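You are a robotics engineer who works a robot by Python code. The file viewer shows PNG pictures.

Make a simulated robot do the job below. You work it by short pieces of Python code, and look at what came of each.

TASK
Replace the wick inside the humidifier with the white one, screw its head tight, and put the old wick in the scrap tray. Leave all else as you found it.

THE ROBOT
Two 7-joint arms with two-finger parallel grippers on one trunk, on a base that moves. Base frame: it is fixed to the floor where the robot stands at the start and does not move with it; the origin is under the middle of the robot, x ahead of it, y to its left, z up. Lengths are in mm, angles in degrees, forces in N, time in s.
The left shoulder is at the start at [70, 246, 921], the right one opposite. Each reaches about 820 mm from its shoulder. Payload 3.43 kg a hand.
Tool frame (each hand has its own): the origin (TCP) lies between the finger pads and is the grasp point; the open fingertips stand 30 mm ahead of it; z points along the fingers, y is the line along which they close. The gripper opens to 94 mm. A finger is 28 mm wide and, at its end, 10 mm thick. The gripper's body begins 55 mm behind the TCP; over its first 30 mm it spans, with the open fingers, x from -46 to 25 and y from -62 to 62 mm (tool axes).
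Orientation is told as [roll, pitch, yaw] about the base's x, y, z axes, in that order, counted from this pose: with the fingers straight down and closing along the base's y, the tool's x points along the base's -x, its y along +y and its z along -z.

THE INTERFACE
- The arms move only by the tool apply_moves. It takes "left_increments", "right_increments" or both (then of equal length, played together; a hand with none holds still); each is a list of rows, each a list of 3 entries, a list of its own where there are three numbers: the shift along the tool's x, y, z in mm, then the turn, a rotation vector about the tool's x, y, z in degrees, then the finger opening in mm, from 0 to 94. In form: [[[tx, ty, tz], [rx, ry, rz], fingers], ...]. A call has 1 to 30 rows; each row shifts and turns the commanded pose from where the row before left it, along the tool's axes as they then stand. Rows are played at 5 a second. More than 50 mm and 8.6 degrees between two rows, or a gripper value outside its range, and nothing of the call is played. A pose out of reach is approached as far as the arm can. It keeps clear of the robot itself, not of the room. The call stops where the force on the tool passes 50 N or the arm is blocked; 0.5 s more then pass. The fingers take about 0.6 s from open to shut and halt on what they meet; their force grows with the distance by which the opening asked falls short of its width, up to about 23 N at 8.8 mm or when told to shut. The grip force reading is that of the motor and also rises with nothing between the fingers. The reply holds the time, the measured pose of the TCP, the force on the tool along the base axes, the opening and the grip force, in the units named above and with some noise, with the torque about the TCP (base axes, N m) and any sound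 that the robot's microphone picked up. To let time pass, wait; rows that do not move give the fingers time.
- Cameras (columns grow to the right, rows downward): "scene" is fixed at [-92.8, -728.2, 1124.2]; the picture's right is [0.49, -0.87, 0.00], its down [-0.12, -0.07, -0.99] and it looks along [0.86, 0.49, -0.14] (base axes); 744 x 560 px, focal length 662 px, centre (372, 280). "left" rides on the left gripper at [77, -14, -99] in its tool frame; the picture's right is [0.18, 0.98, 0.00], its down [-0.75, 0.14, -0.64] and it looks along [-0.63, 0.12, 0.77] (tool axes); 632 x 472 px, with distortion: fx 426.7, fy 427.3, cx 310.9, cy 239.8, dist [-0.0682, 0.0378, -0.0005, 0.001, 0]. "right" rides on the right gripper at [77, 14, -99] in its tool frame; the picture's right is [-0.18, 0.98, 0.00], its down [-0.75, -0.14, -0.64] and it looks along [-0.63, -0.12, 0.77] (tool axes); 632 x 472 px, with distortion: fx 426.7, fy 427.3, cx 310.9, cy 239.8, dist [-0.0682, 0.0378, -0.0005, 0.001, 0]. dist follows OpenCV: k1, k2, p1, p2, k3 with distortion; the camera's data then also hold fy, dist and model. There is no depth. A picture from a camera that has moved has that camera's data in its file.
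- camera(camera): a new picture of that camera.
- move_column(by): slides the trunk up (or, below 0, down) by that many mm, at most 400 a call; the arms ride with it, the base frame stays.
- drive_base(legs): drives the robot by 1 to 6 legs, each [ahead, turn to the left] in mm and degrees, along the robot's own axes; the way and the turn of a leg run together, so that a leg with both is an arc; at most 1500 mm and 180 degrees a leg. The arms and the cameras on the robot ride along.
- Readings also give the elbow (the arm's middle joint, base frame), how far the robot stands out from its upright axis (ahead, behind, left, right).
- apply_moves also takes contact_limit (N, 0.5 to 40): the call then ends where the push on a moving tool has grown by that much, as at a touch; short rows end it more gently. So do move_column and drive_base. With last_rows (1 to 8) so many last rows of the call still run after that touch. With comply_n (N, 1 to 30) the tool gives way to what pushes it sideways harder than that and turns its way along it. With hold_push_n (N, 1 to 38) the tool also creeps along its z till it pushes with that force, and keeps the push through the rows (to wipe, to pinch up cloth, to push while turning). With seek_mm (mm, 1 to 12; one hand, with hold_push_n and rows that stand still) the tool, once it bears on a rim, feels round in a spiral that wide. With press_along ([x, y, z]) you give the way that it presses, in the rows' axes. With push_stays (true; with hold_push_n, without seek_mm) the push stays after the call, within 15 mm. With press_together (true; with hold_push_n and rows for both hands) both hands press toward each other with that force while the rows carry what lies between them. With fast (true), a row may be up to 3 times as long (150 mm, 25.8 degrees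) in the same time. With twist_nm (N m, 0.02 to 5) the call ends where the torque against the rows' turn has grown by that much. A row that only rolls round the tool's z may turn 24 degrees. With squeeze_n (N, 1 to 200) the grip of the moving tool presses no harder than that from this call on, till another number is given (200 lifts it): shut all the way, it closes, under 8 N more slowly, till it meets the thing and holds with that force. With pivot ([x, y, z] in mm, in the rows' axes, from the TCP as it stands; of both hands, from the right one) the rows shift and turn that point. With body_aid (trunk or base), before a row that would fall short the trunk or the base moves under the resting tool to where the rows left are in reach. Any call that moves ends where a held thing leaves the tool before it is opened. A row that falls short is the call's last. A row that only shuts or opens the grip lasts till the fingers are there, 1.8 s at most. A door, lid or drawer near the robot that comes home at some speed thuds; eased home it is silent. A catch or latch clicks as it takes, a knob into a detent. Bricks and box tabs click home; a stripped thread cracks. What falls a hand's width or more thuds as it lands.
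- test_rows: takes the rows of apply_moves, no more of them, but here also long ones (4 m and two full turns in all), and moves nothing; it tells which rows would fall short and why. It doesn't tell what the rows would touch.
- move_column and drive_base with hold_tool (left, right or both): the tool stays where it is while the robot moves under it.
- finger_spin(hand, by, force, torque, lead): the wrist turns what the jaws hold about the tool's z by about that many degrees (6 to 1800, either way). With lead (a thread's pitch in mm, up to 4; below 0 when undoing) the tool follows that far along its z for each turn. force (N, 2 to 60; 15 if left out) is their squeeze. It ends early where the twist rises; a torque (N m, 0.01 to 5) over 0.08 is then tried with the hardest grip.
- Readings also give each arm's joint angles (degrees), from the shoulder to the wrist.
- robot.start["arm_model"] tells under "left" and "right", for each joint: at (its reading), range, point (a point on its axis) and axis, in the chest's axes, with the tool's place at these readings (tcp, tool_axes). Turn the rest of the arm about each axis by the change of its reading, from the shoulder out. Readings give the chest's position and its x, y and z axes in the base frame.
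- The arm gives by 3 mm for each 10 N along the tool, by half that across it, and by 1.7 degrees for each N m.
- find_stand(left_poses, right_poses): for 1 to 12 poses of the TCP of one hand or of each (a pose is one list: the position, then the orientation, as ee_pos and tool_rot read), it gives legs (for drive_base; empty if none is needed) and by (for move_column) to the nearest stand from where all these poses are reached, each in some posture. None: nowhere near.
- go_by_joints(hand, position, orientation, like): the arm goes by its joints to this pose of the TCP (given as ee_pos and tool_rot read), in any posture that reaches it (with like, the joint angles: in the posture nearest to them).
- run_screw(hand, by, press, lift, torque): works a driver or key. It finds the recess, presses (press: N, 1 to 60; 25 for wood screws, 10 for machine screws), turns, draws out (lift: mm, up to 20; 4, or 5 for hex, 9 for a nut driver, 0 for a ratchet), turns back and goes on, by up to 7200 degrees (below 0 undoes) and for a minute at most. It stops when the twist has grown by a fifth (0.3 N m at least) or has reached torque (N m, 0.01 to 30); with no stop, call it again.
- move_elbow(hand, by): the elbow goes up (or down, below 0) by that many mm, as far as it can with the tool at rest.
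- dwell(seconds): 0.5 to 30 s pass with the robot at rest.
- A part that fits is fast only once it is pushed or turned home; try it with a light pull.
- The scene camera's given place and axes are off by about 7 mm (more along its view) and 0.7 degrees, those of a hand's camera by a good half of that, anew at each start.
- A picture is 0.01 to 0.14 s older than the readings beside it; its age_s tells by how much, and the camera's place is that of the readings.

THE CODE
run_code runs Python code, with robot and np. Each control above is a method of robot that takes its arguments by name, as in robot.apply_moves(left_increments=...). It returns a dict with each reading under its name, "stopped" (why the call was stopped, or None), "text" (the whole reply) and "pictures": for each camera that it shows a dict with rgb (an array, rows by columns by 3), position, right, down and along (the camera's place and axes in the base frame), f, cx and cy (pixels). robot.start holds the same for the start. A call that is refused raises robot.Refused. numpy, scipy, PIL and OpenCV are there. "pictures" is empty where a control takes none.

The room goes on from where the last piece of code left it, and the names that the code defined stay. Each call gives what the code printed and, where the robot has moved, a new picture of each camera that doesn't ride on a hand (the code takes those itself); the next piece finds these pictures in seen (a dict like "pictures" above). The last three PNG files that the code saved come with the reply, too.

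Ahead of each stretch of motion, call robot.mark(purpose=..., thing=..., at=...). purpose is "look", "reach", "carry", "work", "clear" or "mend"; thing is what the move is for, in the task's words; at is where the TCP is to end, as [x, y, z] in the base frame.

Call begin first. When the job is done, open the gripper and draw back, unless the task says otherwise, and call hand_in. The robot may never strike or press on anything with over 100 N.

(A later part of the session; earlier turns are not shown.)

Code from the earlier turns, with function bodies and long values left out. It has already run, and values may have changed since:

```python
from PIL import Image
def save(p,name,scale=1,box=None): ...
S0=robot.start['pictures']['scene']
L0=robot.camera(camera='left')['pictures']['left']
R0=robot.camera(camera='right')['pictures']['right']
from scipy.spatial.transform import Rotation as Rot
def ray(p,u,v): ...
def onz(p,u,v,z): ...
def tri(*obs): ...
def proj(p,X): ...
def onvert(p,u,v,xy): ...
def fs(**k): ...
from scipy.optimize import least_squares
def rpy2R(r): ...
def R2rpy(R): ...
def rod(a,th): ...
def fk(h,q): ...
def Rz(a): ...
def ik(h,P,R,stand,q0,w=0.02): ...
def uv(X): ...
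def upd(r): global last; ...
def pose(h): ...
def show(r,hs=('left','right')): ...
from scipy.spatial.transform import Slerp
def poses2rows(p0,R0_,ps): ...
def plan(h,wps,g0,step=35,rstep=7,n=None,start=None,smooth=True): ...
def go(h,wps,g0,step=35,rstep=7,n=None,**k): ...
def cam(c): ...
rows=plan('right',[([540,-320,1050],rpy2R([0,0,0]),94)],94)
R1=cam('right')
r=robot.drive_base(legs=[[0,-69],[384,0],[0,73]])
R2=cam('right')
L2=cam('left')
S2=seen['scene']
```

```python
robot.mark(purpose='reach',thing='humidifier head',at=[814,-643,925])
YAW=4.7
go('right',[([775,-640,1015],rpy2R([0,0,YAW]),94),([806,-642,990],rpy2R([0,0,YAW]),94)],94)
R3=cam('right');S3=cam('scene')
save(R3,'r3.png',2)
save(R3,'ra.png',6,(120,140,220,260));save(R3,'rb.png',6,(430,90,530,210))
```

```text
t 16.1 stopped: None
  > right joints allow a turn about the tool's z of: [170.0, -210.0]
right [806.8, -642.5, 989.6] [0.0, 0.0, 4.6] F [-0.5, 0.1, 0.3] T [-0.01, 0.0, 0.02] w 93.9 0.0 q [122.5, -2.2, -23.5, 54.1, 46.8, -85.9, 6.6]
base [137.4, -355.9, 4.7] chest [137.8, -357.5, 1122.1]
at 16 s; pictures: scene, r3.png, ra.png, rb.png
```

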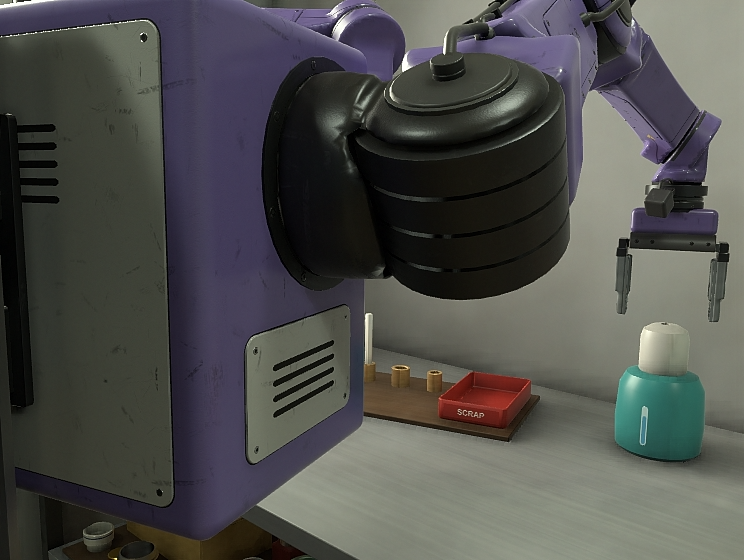

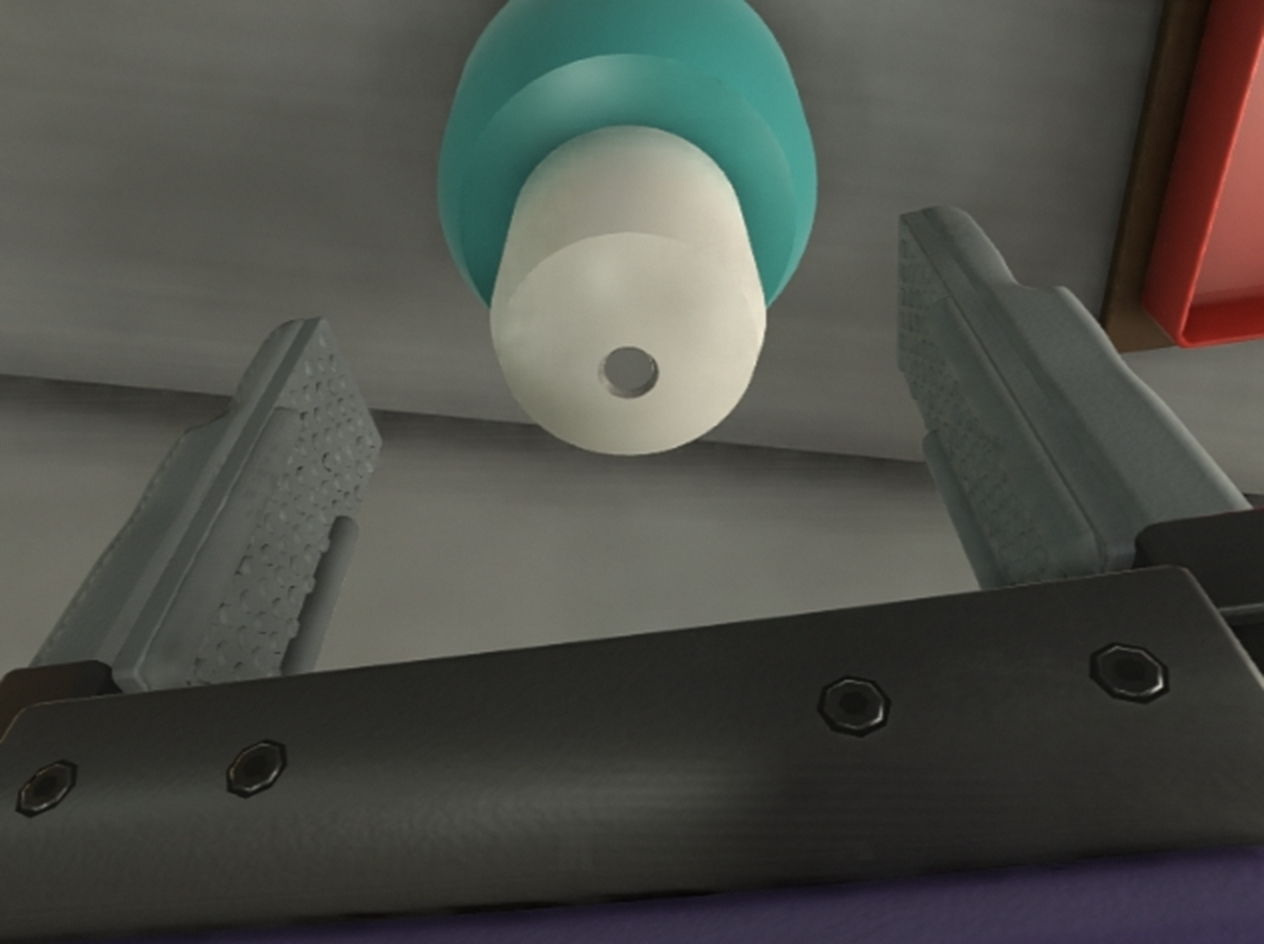

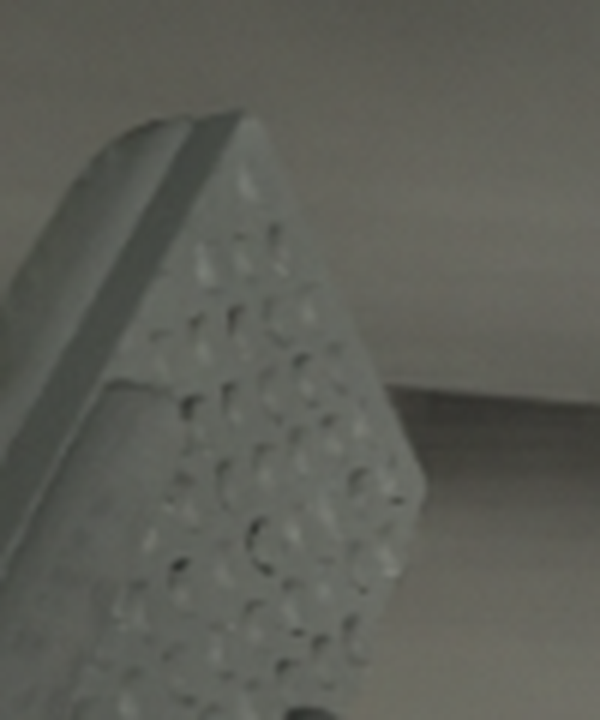

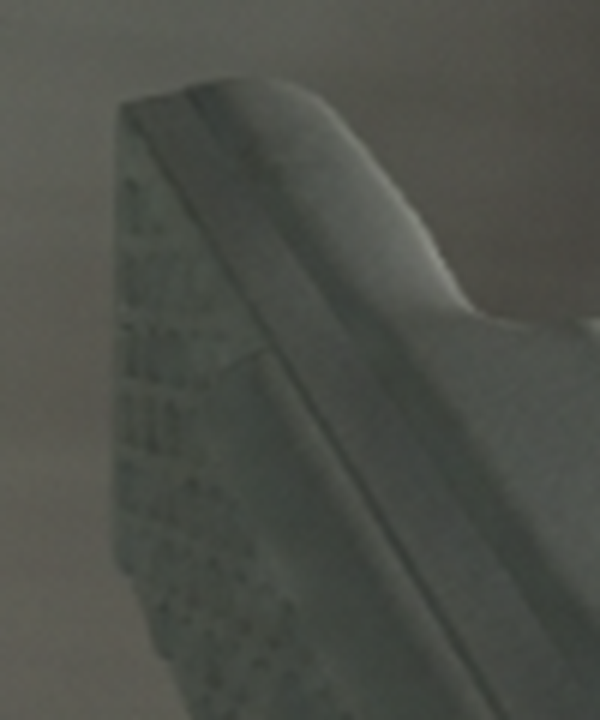

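```python
pR,RR=pose('right');pL,RL=pose('left')
def toolcam(p,P,R):
    q=dict(p);q['position']=R.T@(p['position']-P)
    for k in('right','down','along'): q[k]=R.T@p[k]
    return q
TR=toolcam(R3,pR,RR);print(TR['position'])
tipsR=[(120+247/6,140+112/6),(120+428/6,140+487/6),(430+118/6,90+103/6),(430+112/6,90+560/6)]
for t,s in zip(tipsR,[(14,-47),(-14,-47),(14,47),(-14,47)]):
    print(np.array(t),proj(TR,[*s,30]),onz(TR,*t,30))
print('nozzle',tri((R3,628.5/2,372/2),(R2,230+415/5,85+916/5)),tri((R3,628.5/2,372/2),(R2,230+415/5,85+916/5),(S0,595+418/6,305+110/6)))
L3=cam('left');TL=toolcam(L3,pL,RL)
save(L3,'la.png',6,(110,95,210,215));save(L3,'lb.png',6,(400,145,500,265));save(S3,'s.png',6,(600,220,744,380))
print(proj(S3,[pR+RR@np.array([x,y,30]) for x in(14,-14) for y in (-47,47)])*6-[3600,1320])
```

```text
[ 77.9  14.  -98.8]
[161.2 158.7] [[170.  164.3]] [ 16.7 -49.1  30. ]
[191.3 221.2] [[197.7 226.9]] [-10.9 -48.4  30. ]
[449.7 107.2] [[447.4 117.3]] [17.3 47.7 30. ]
[448.7 183.3] [[446.  189.6]] [-11.5  47.9  30. ]
nozzle (array([ 820.9, -642.6,  943.7]), [0.0, 0.0]) (array([ 816.4, -642.6,  949.7]), [0.7, 1.0, 1.0])
[[629.8 615.1]
 [137.3 577.2]
 [625.9 590.4]
 [147.7 554.7]]
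at 16 s; pictures: la.png, lb.png, s.png
```

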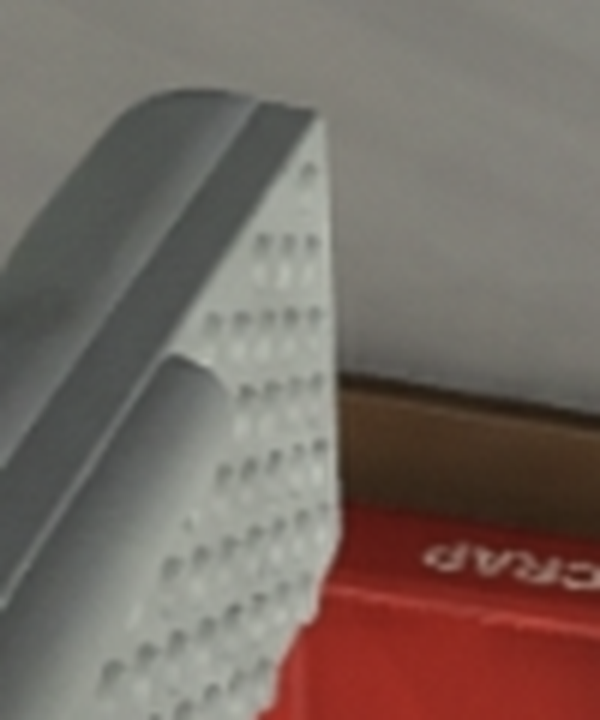

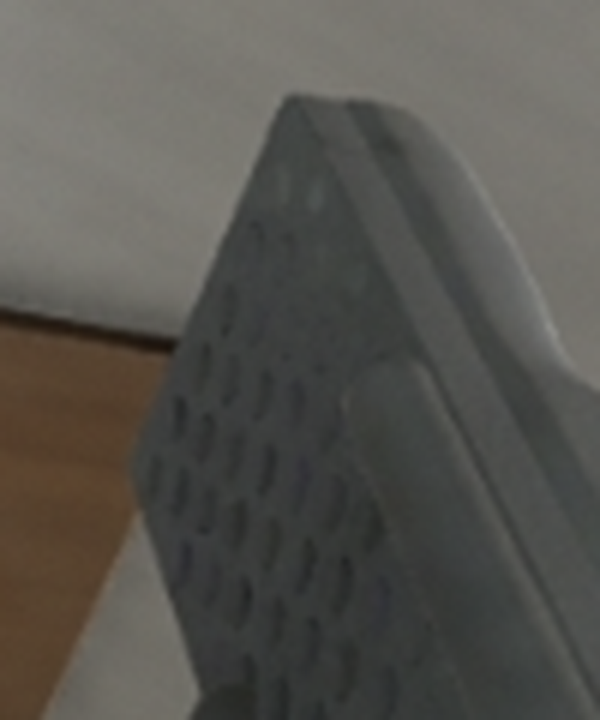

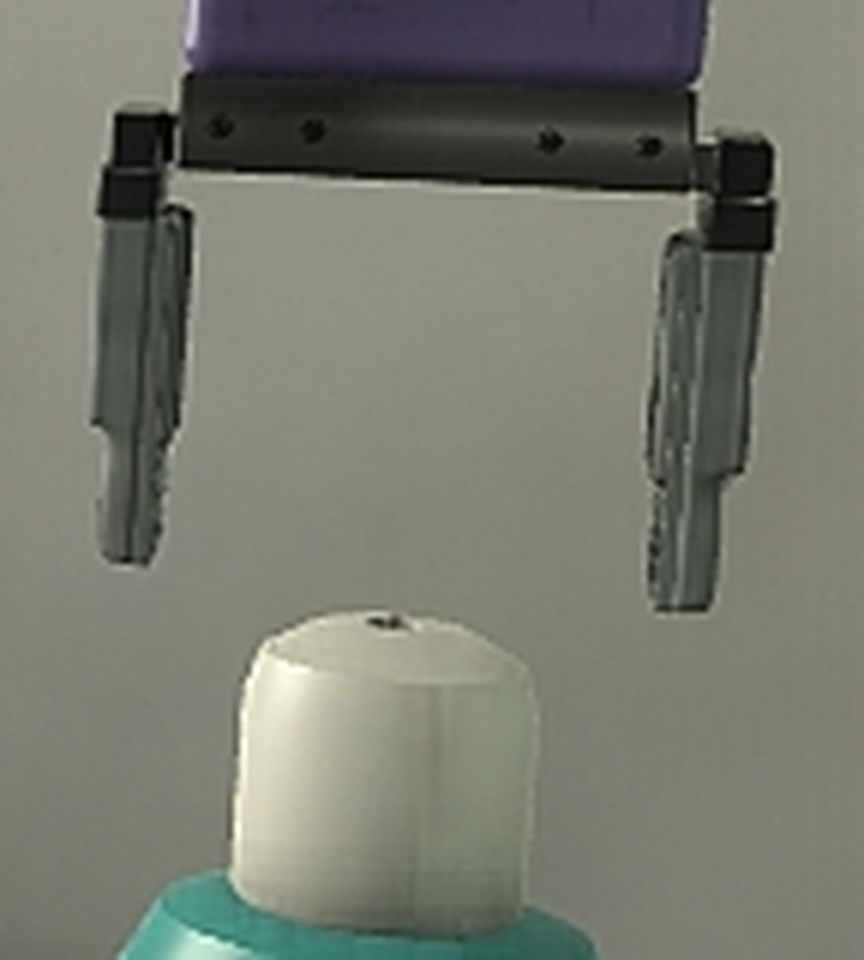

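```python
tipsL=[(110+321/6,95+113/6),(110+343/6,95+548/6),(400+287/6,145+96/6),(400+128/6,145+470/6)]
for t,s in zip(tipsL,[(14,-47),(-14,-47),(14,47),(-14,47)]): print(onz(TL,*t,30))
print(TL['position'])
for p,h,r_ in [(R0,'right',robot.start),(L0,'left',robot.start)]:
    print(toolcam(p,np.array(r_[h+'_ee_pos']),rpy2R(r_[h+'_tool_rot']))['position'])
print(cam('right')['position'],cam('right')['position'],R3['position'])
save(S0,'s.png',6,(280,85,480,270));save(S0,'s2.png',7,(10,130,130,250))
```

```text
[ 11.1 -52.4  30. ]
[-17.2 -51.8  30. ]
[11.7 45.3 30. ]
[-16.3  45.7  30. ]
[  75.6  -15.8 -101.5]
[ 77.9  14.9 -99.5]
[  76.6  -13.9 -100.1]
[ 728.  -634.8 1088.4] [ 728.  -634.8 1088.4] [ 728.  -634.8 1088.4]
at 16 s; pictures: s.png, s2.png
```

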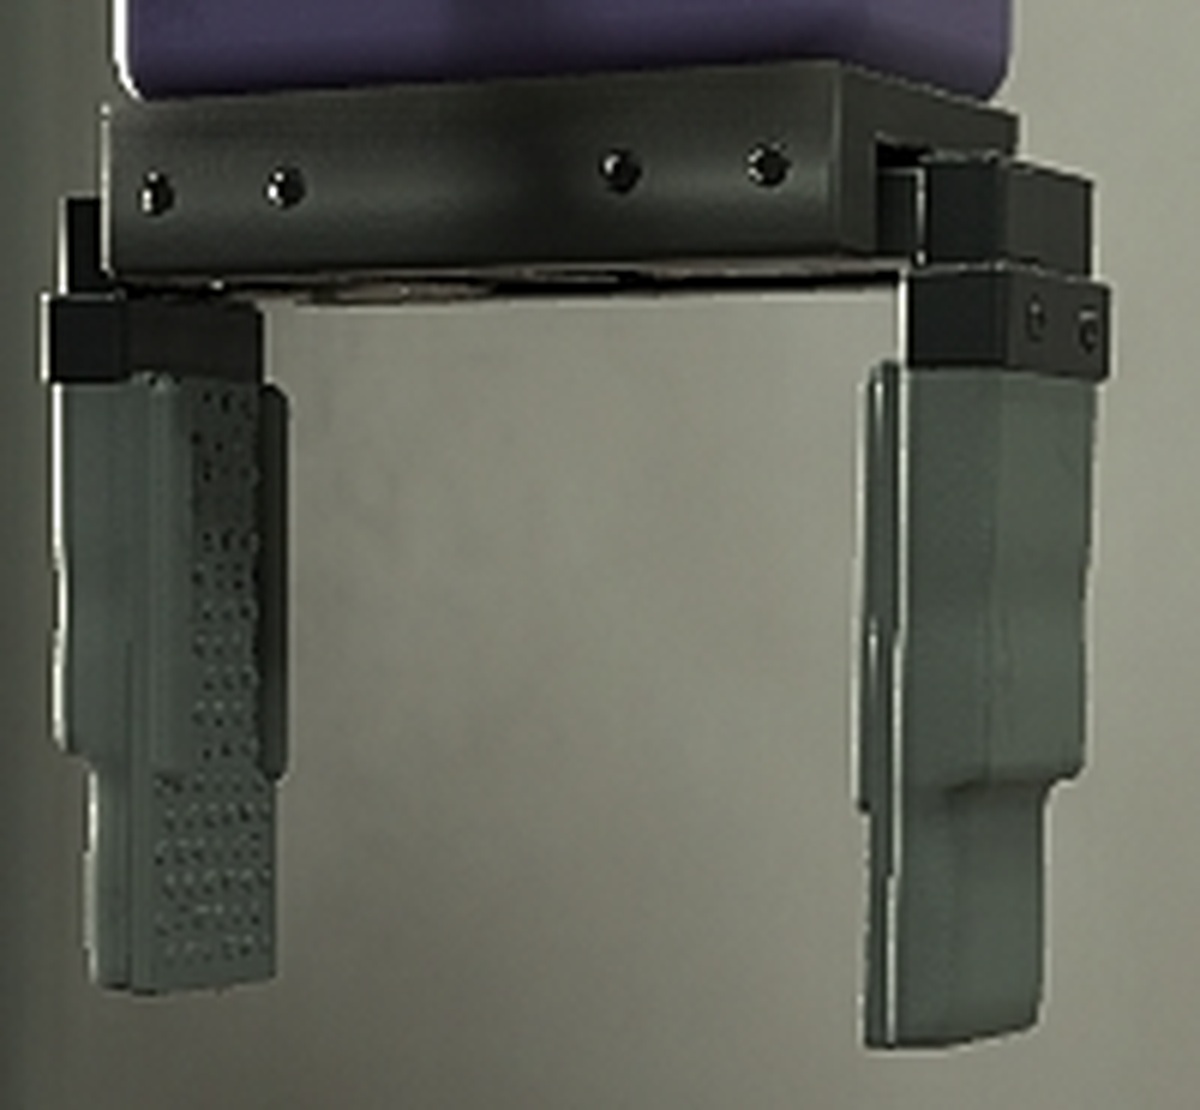

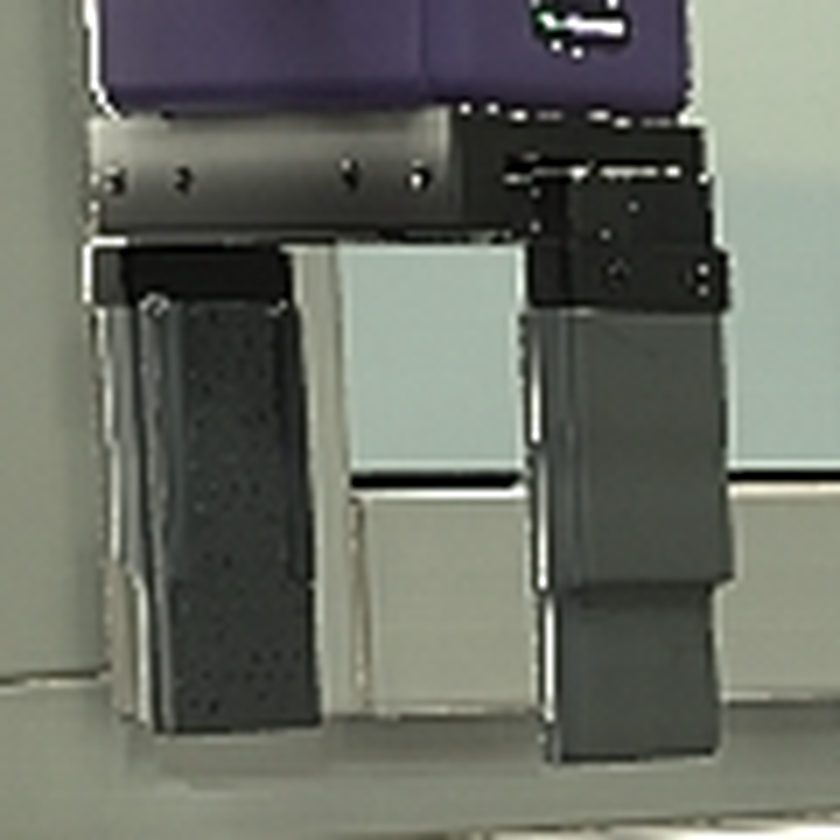

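```python
def camR(p): 
    M=np.stack([p['right'],p['down'],p['along']],1);return Rot.from_matrix(M).as_matrix()
MR={'right':rpy2R(robot.start['right_tool_rot']).T@camR(R0),'left':rpy2R(robot.start['left_tool_rot']).T@camR(L0)}
Mir=np.diag([1,-1,1.]);m=Rot.from_matrix([MR['right'],Mir@MR['left']@np.diag([-1,1,1.]),camR(TR)]).mean().as_matrix()
MR={'right':m,'left':Mir@m@np.diag([-1,1,1.])}
MP={'right':np.array([77.3,14.3,-99.4]),'left':np.array([77.3,-14.3,-99.4])}
def tcp_of(p,h):
    R=camR(p)@MR[h].T;return p['position']-R@MP[h],R
def mk(p,pos,M):
    q=dict(p);q['position']=pos;q['right'],q['down'],q['along']=M.T;return q
def corr(p,c):
    M=camR(p);return mk(p,p['position']+M@c[:3],M@Rot.from_rotvec(c[3:],degrees=True).as_matrix())
TC={'right':mk(R0,MP['right'],MR['right']),'left':mk(L0,MP['left'],MR['left'])}
scrR=[(46/2,787/2),(256/2,768/2),(854/2,705/2),(1129/2,672/2)]
scrL=[(62/1.5,500/1.5),(259/1.5,524/1.5),(698/1.5,569/1.5),(856/1.5,583/1.5)]
# scene sightings of the 4 screws (from -y to +y)
sscr=[(tcp_of(R0,'right'),[(280+u/6,85+v/6) for u,v in[(768,165),(620,171),(286,188),(155,194)]]),
      (tcp_of(L0,'left'),[(10+u/7,130+v/7) for u,v in[(420,176),(350,176),(182,180),(116,181)]]),
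      (tcp_of(R2,'right'),[(580+u/6,170+v/6) for u,v in[(695,125),(582,124),(316,119),(208,117)]]),
      (tcp_of(R3,'right'),[(600+u/6,220+v/6) for u,v in[(650,146),(550,141),(313,131),(219,127)]])]
W={'noz':[('right',R3,628.5/2,372/2),('right',R2,230+415/5,85+916/5),('scene',S0,600+389/6,220+623/6)],
 'bFR':[('scene',S0,295+1283/6,300+828/6),('right',R2,769/1.5,59/1.5),('right',R1,319/1.5,353/1.5)],
 'bFL':[('scene',S0,295+56/6,300+611/6),('left',L0,244/1.5,373/1.5)],
 's2':[('scene',S0,295+635/6,300+405/6),('left',L2,220+618/6,240+357/6)],
 's3':[('scene',S0,295+838/6,300+434/6),('left',L2,220+334/6,240+318/6)],
 's1':[('scene',S0,295+440/6,300+378/6),('left',L2,220+893/6,240+392/6)],
 'gau':[('scene',S0,595+300/6,305+605/6),('right',R2,230+454/5,85+215/5)]}
names=list(W)
def unpack(x): return {'right':x[:6],'left':x[6:12],'scene':x[12:18]},x[18:25],{n:x[25+3*i:28+3*i] for i,n in enumerate(names)}
def res(x):
    C,g,P=unpack(x);o=[]
    for h in C: o+= [C[h][:3]/(5 if h=='scene' else 2.5),C[h][3:]/(.5 if h=='scene' else .3)]
    tip=np.array([[g[0],-g[1],g[2]],[-g[0],-g[1],g[2]],[g[0],g[1],g[2]],[-g[0],g[1],g[2]]])
    sc=np.array([[g[3],-g[5],g[4]],[g[3],-g[6],g[4]],[g[3],g[6],g[4]],[g[3],g[5],g[4]]])
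    o.append((g[:3]-[14,48,30])/[.5,2,1])
    for h,t,s in(('right',tipsR,scrR),('left',tipsL,scrL)):
        c=corr(TC[h],C[h]);o+=[(proj(c,tip)-t).ravel()/1.,(proj(c,sc)-s).ravel()/1.]
    cs=corr(S0,C['scene'])
    for (p,R),px in sscr: o.append((proj(cs,p+sc@R.T)-px).ravel()/.7)
    for n in names:
        for h,p,u,v in W[n]: o.append((proj(corr(p,C[h]),P[n])[0]-[u,v])/.7)
    return np.concatenate(o)
def BA():
    global C,G,PW,names
    names=list(W)
    x0=np.r_[np.zeros(18),14,48,30,25,-62,40,22,np.concatenate([tri(*[o[1:] for o in W[n]])[0] for n in names])]
    s=least_squares(res,x0);C,G,PW=unpack(s.x)
    with np.printoptions(precision=2): print(C,G,PW,np.sqrt(np.mean(s.fun**2)),np.abs(s.fun).max())
BA()
```

```text
{'right': array([ 1.38,  0.56,  1.77, -0.26, -0.12,  0.23]), 'left': array([ 2.61,  1.07, -0.38,  0.24, -0.09,  0.16]), 'scene': array([-4.25,  4.29,  7.89, -0.13,  0.23, -0.67])} [ 14.03  48.22  29.78  25.32 -64.97  39.5   21.66] {'noz': array([ 820.73, -641.53,  946.84]), 'bFR': array([ 736.91, -468.91,  786.89]), 'bFL': array([ 721.08, -148.71,  785.27]), 's2': array([ 871.01, -239.22,  817.54]), 's3': array([ 874.86, -299.36,  817.6 ]), 's1': array([ 866.22, -179.42,  817.64]), 'gau': array([ 767.16, -630.  ,  851.6 ])} 0.4633403815587263 1.5784625931869722
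at 16 s; pictures: none, as the robot has not moved
```

```python
def cc(h): return corr(cam(h),C[h])
def pose(h): return tcp_of(cam(h),h)
HX=np.array([820.7,-641.5])
go('right',[([*HX,965],rpy2R([0,0,YAW]),88),([*HX,923],rpy2R([0,0,YAW]),74)],94,step=25)
R4=cam('right');print(pose('right')[0])
from PIL import ImageDraw
def circ(c,r,n=48,R=np.eye(3)):
    a=np.linspace(0,2*np.pi,n);return np.array(c)+np.stack([r*np.cos(a),r*np.sin(a),0*a],1)@R.T
def ov(p,name,curves,scale=2,box=None):
    im=Image.fromarray(np.asarray(p['rgb']).astype(np.uint8));box=box or (0,0,im.width,im.height)
    im=im.crop(box);im=im.resize((int(im.width*scale),int(im.height*scale)),Image.LANCZOS);d=ImageDraw.Draw(im)
    for cu in curves:
        for u,v in (proj(p,cu)-box[:2])*scale: d.ellipse([u-1,v-1,u+1,v+1],fill=(255,0,0))
    im.save(name)
cs=[circ([*HX,946.8],5),circ([*HX,936],27),circ([*HX,886],28),circ([*HX,881],43)]
ov(corr(R4,C['right']),'r4.png',cs);ov(corr(R3,C['right']),'r3.png',cs,4,(200,0,430,240));ov(corr(R2,C['right']),'r2.png',cs,5,(230,85,400,300))
```

```text
t 17.6 stopped: None
  > right joints allow a turn about the tool's z of: [170.0, -200.0]
right [821.6, -641.1, 924.5] [0.0, 0.2, 4.7] F [0.1, 0.7, 0.9] T [0.0, 0.01, -0.05] w 73.4 0.0 q [112.9, -0.4, -22.4, 47.5, 45.6, -81.6, 6.2]
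base [137.4, -355.9, 4.7] chest [138.1, -357.6, 1122.1]
[ 820.3 -642.2  924.2]
at 18 s; pictures: scene, r4.png, r3.png, r2.png
```

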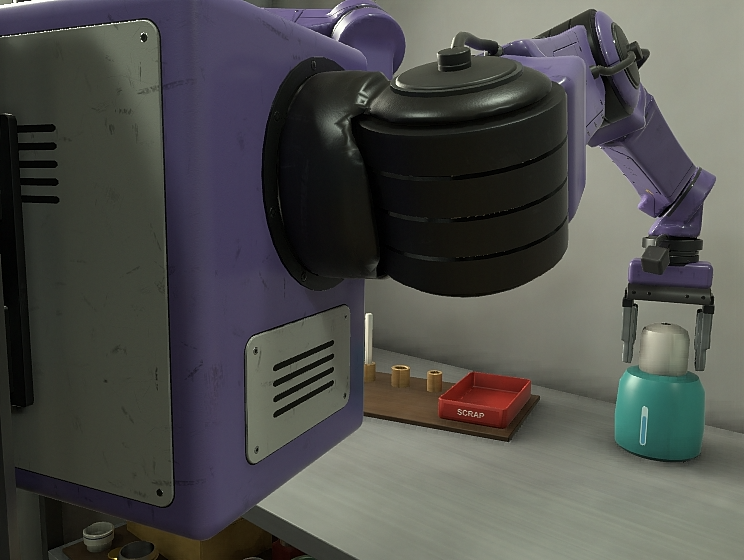

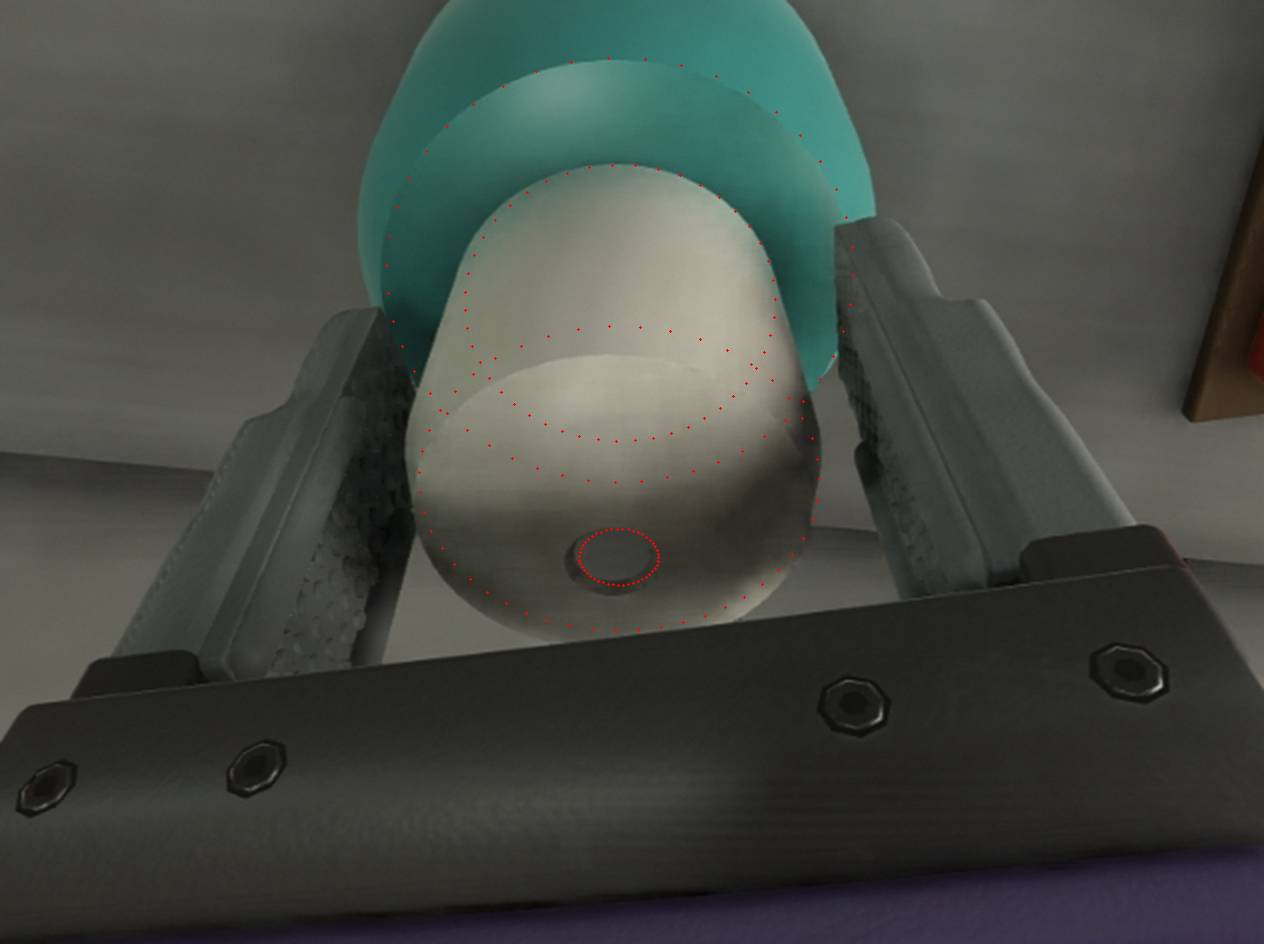

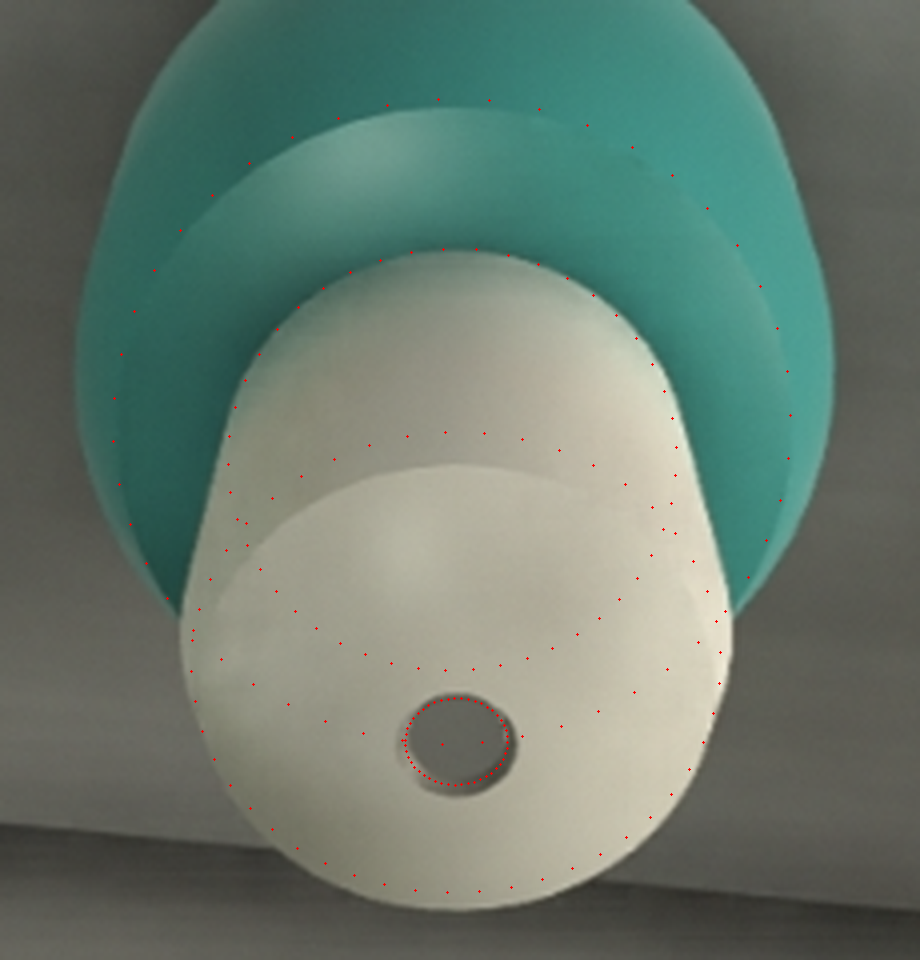

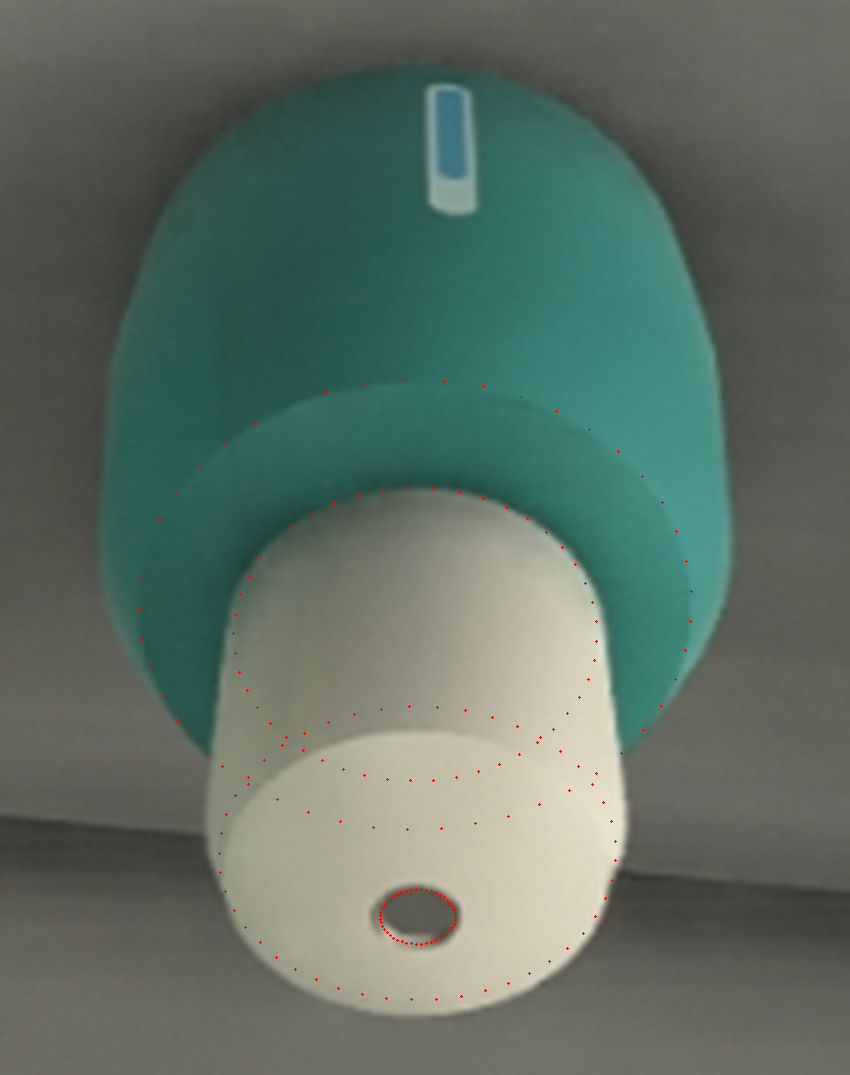

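```python
robot.mark(purpose='work',thing='humidifier head',at=[820.7,-641.8,924])
Z3=[0,0,0]
r=robot.apply_moves(right_increments=[[Z3,Z3,0]]);show(r,('right',))
P_GRIP,R_GRIP=pose('right');print(P_GRIP);R5=cam('right')
r=robot.apply_moves(right_increments=[[Z3,[0,0,-5],0]]*4,twist_nm=1.2);show(r,('right',))
S4=cam('scene');save(S4,'s.png',5,(595,280,725,475));save(cam('right'),'r.png',1.5)
```

```text
t 18.6 stopped: None
  > right joints allow a turn about the tool's z of: [170.0, -200.0]
right [821.1, -642.1, 923.6] [-0.3, 0.1, 4.8] F [2.9, -0.1, 0.0] T [-0.01, -0.03, 0.0] w 56.7 22.7 q [113.2, -0.7, -22.6, 47.9, 45.4, -81.1, 6.1]
base [137.4, -355.8, 4.7] chest [138.6, -357.7, 1121.8]
[ 822.9 -641.5  923.1]
t 20.0 stopped: None
  > right joints allow a turn about the tool's z of: [190.0, -180.0]
right [820.3, -641.1, 922.8] [-0.2, 0.1, 24.7] F [-2.6, 1.8, -0.3] T [0.01, 0.0, -0.05] w 56.5 22.6 q [113.1, -0.1, -21.4, 47.7, 44.1, -81.0, -13.4]
base [137.3, -355.9, 4.7] chest [137.6, -357.2, 1122.6]
at 20 s; pictures: scene, s.png, r.png
```

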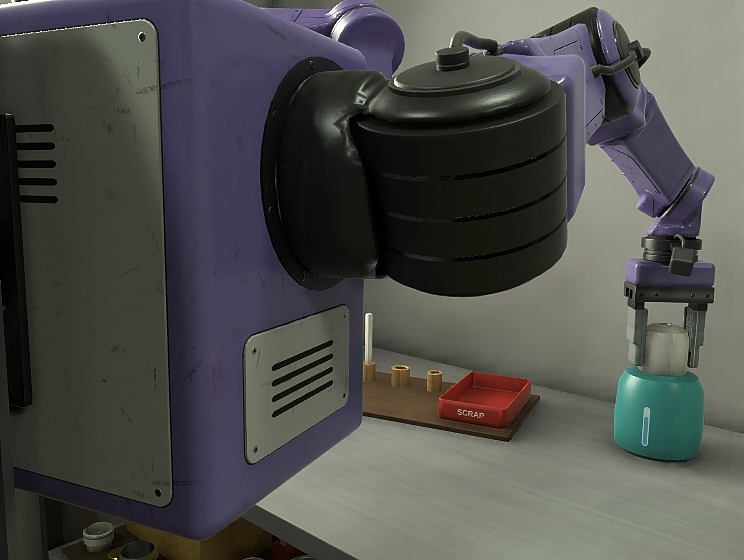

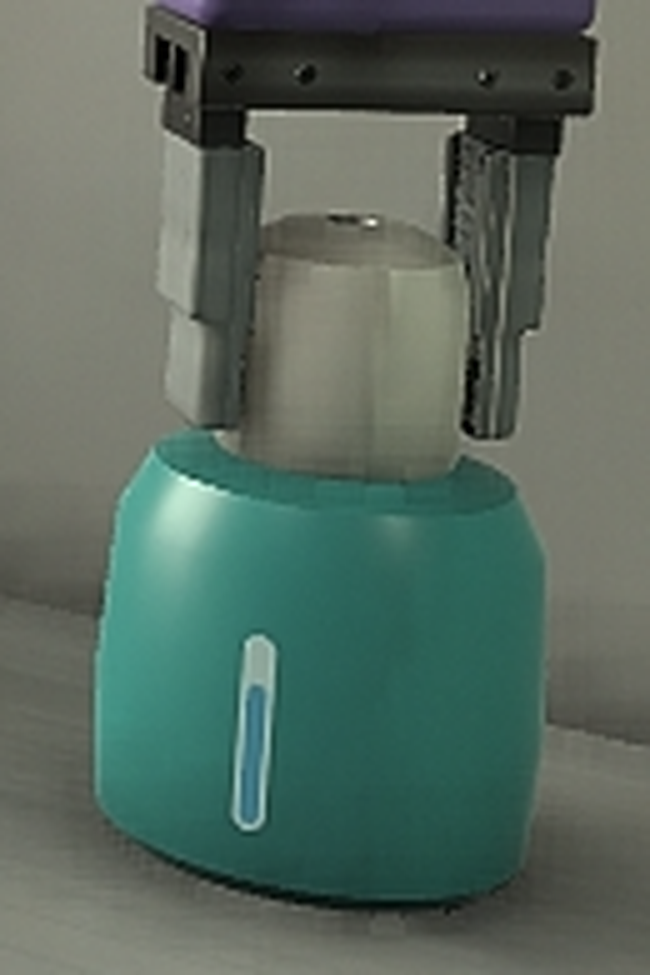

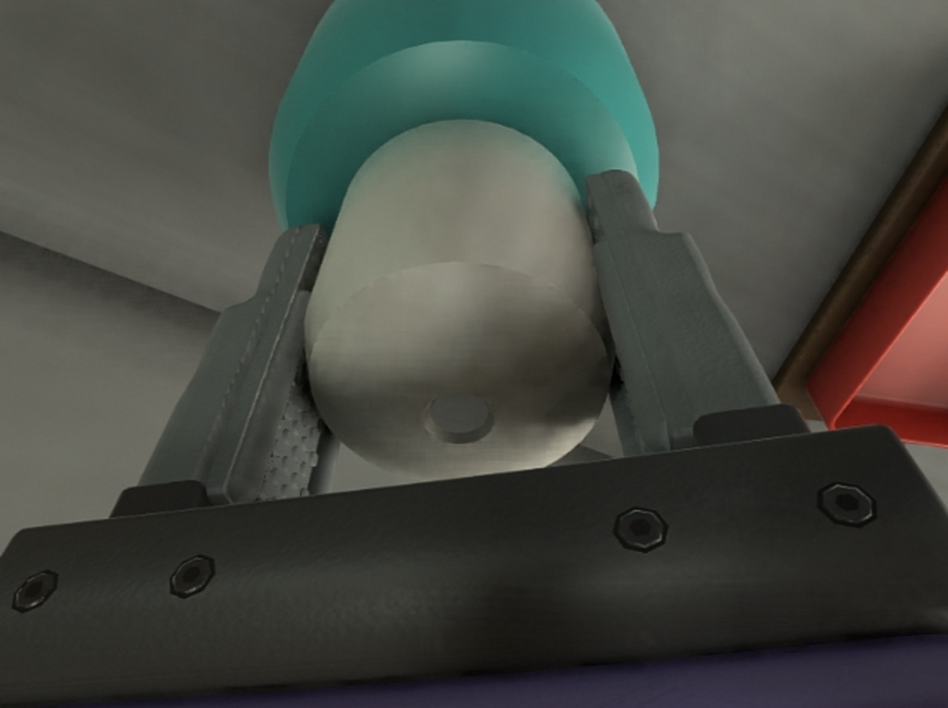

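```python
r=robot.finger_spin(hand='right',by=-500,force=20,lead=-3);show(r,('right',))
S5=cam('scene');save(S5,'s.png',5,(595,280,725,475));save(cam('right'),'r.png',1.5)
```

```text
t 38.2 stopped: None
  > fingers rolled: -500.0
  > strokes: 4
right [821.1, -642.1, 929.6] [-0.7, 0.1, 164.6] F [0.4, -0.7, 0.5] T [-0.02, -0.01, 0.02] w 71.6 0.0 q [114.9, 17.5, 15.2, 47.9, 1.4, -81.4, -137.8]
base [137.4, -355.9, 4.7] chest [137.9, -357.5, 1122.7]
at 38 s; pictures: scene, s.png, r.png
```

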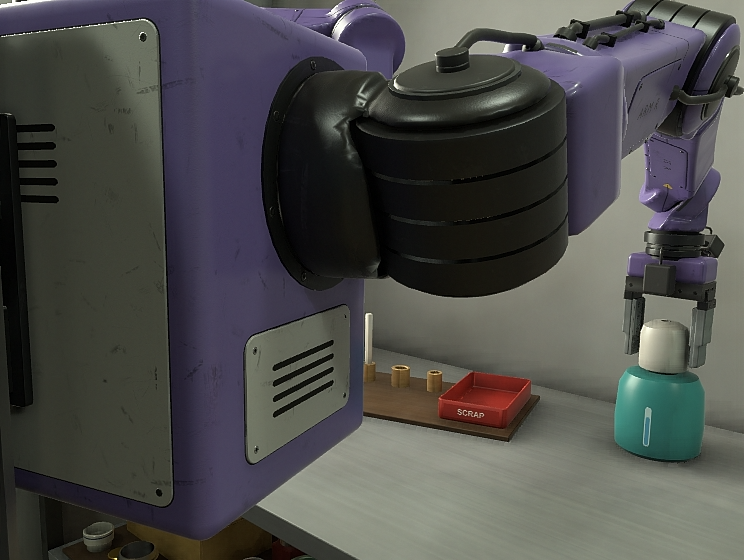

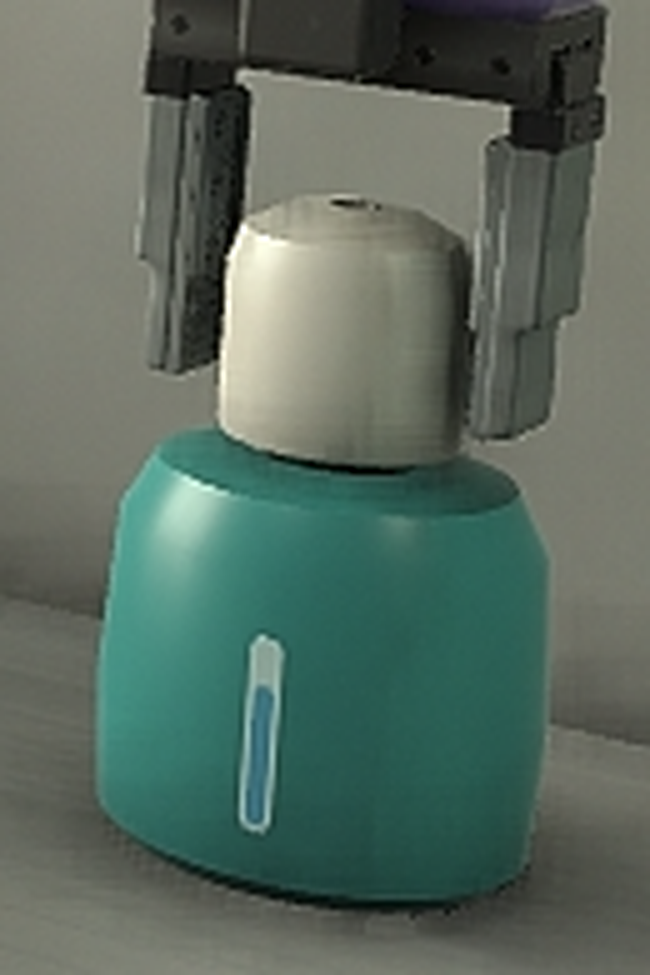

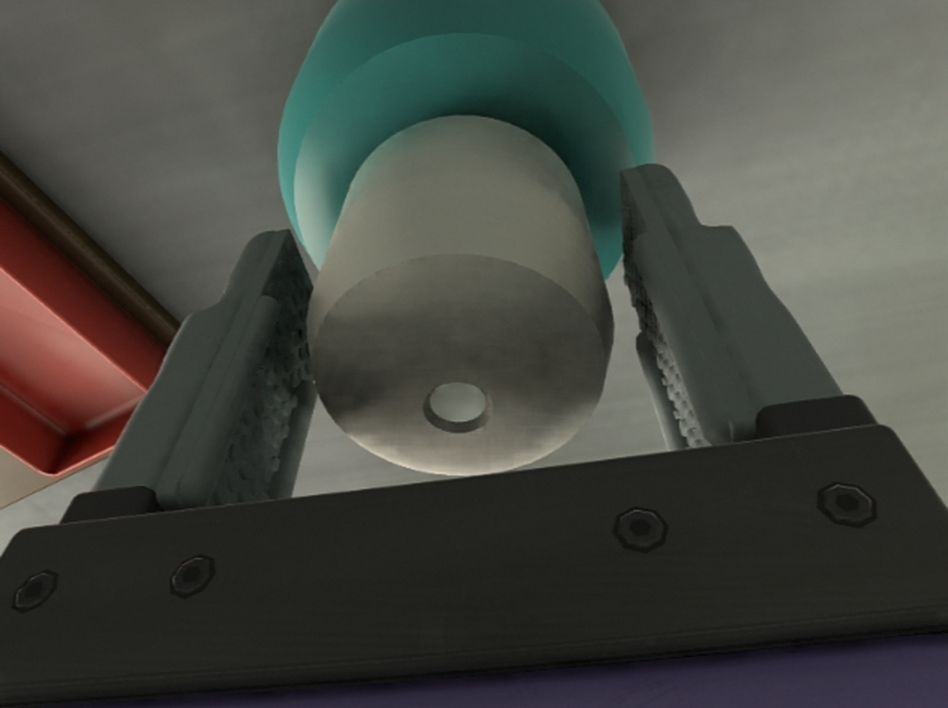

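```python
R6=cam('right')
r=robot.finger_spin(hand='right',by=-900,force=20,lead=-3);show(r,('right',))
S6=cam('scene');save(S6,'s.png',5,(595,280,725,475));R7=cam('right');save(R7,'r.png',1.5);print(pose('right')[0])
```

```text
t 55.8 stopped: it has come off its thread and is still held
  > fingers rolled: -380.0
  > strokes: 3
  > stopped: it has come off its thread and is still held
right [822.1, -643.5, 938.2] [0.2, 0.1, -175.4] F [-0.1, 0.1, 0.4] T [0.01, 0.01, -0.03] w 56.8 18.1 q [114.1, 21.3, 24.6, 48.0, -8.5, -84.9, -152.5]
base [137.4, -355.9, 4.7] chest [138.3, -357.6, 1122.1]
[ 821.3 -643.   939.5]
at 56 s; pictures: scene, s.png, r.png
```

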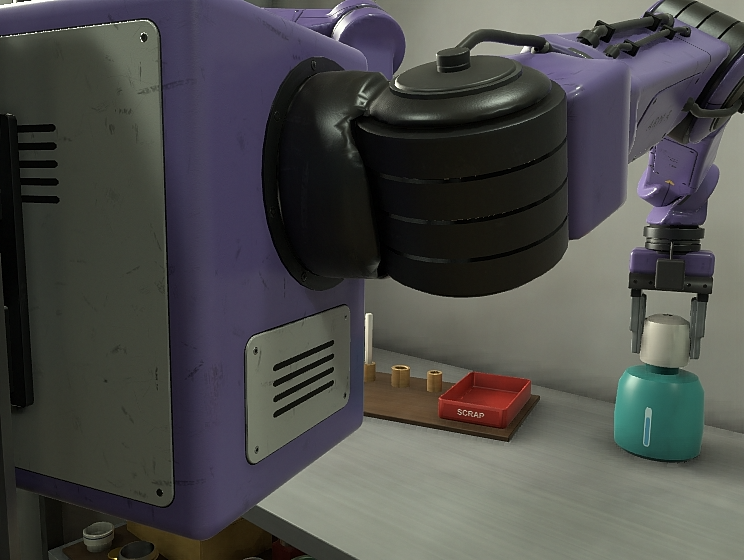

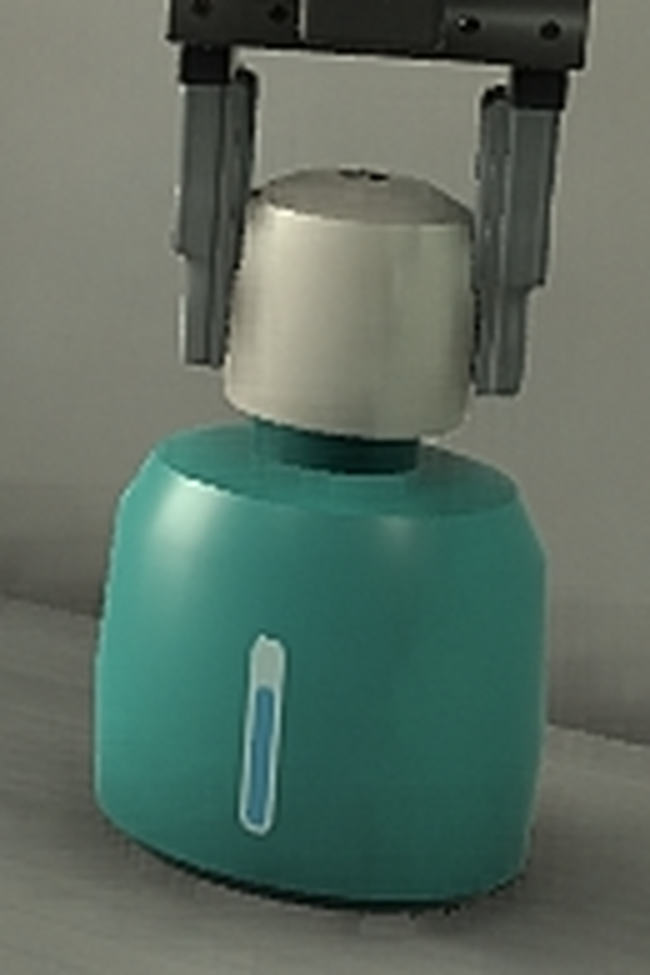

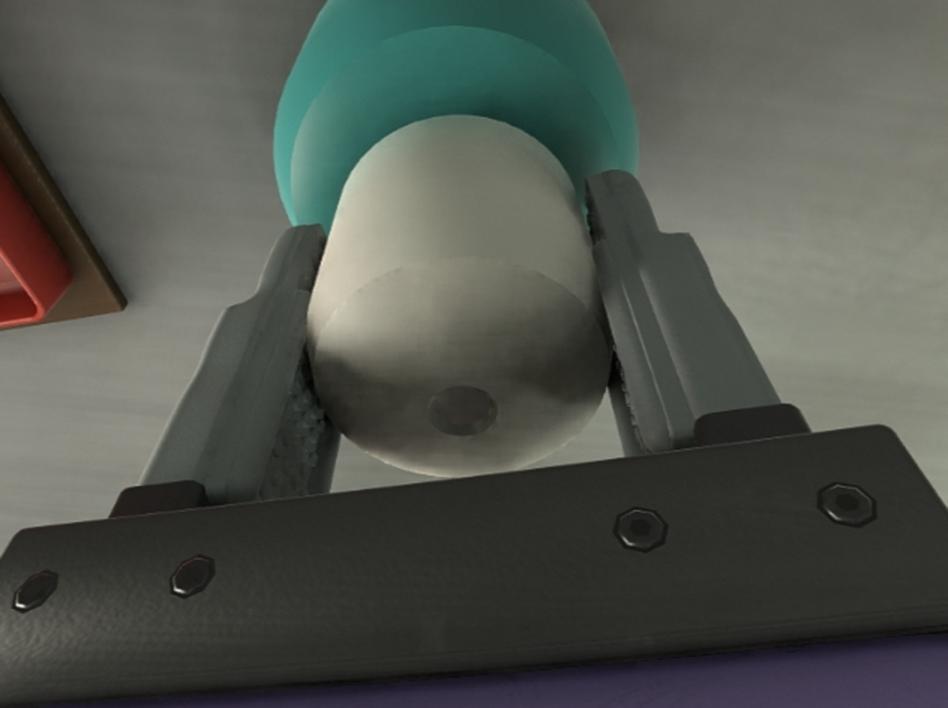

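```python
P_OFF,R_OFF=pose('right')
robot.mark(purpose='carry',thing='humidifier head',at=[821,-642,1005])
go('right',[([821.3,-642.3,1005],R_OFF,0)],0,step=14)
S7=cam('scene');save(S7,'s.png',6,(595,240,725,420));R8=cam('right');save(R8,'r.png',1.5);print(pose('right')[0])
```

```text
t 57.4 stopped: None
  > right joints allow a turn about the tool's z of: [340.0, -30.0]
right [821.9, -641.3, 1003.4] [0.2, 0.1, -175.4] F [-0.3, 0.0, 0.0] T [0.05, 0.01, 0.01] w 56.7 23.0 q [119.3, 20.7, 25.3, 45.7, -4.5, -94.4, -149.2]
base [137.4, -355.9, 4.7] chest [138.2, -357.5, 1122.1]
[ 821.4 -642.1 1003.6]
at 57 s; pictures: scene, s.png, r.png
```

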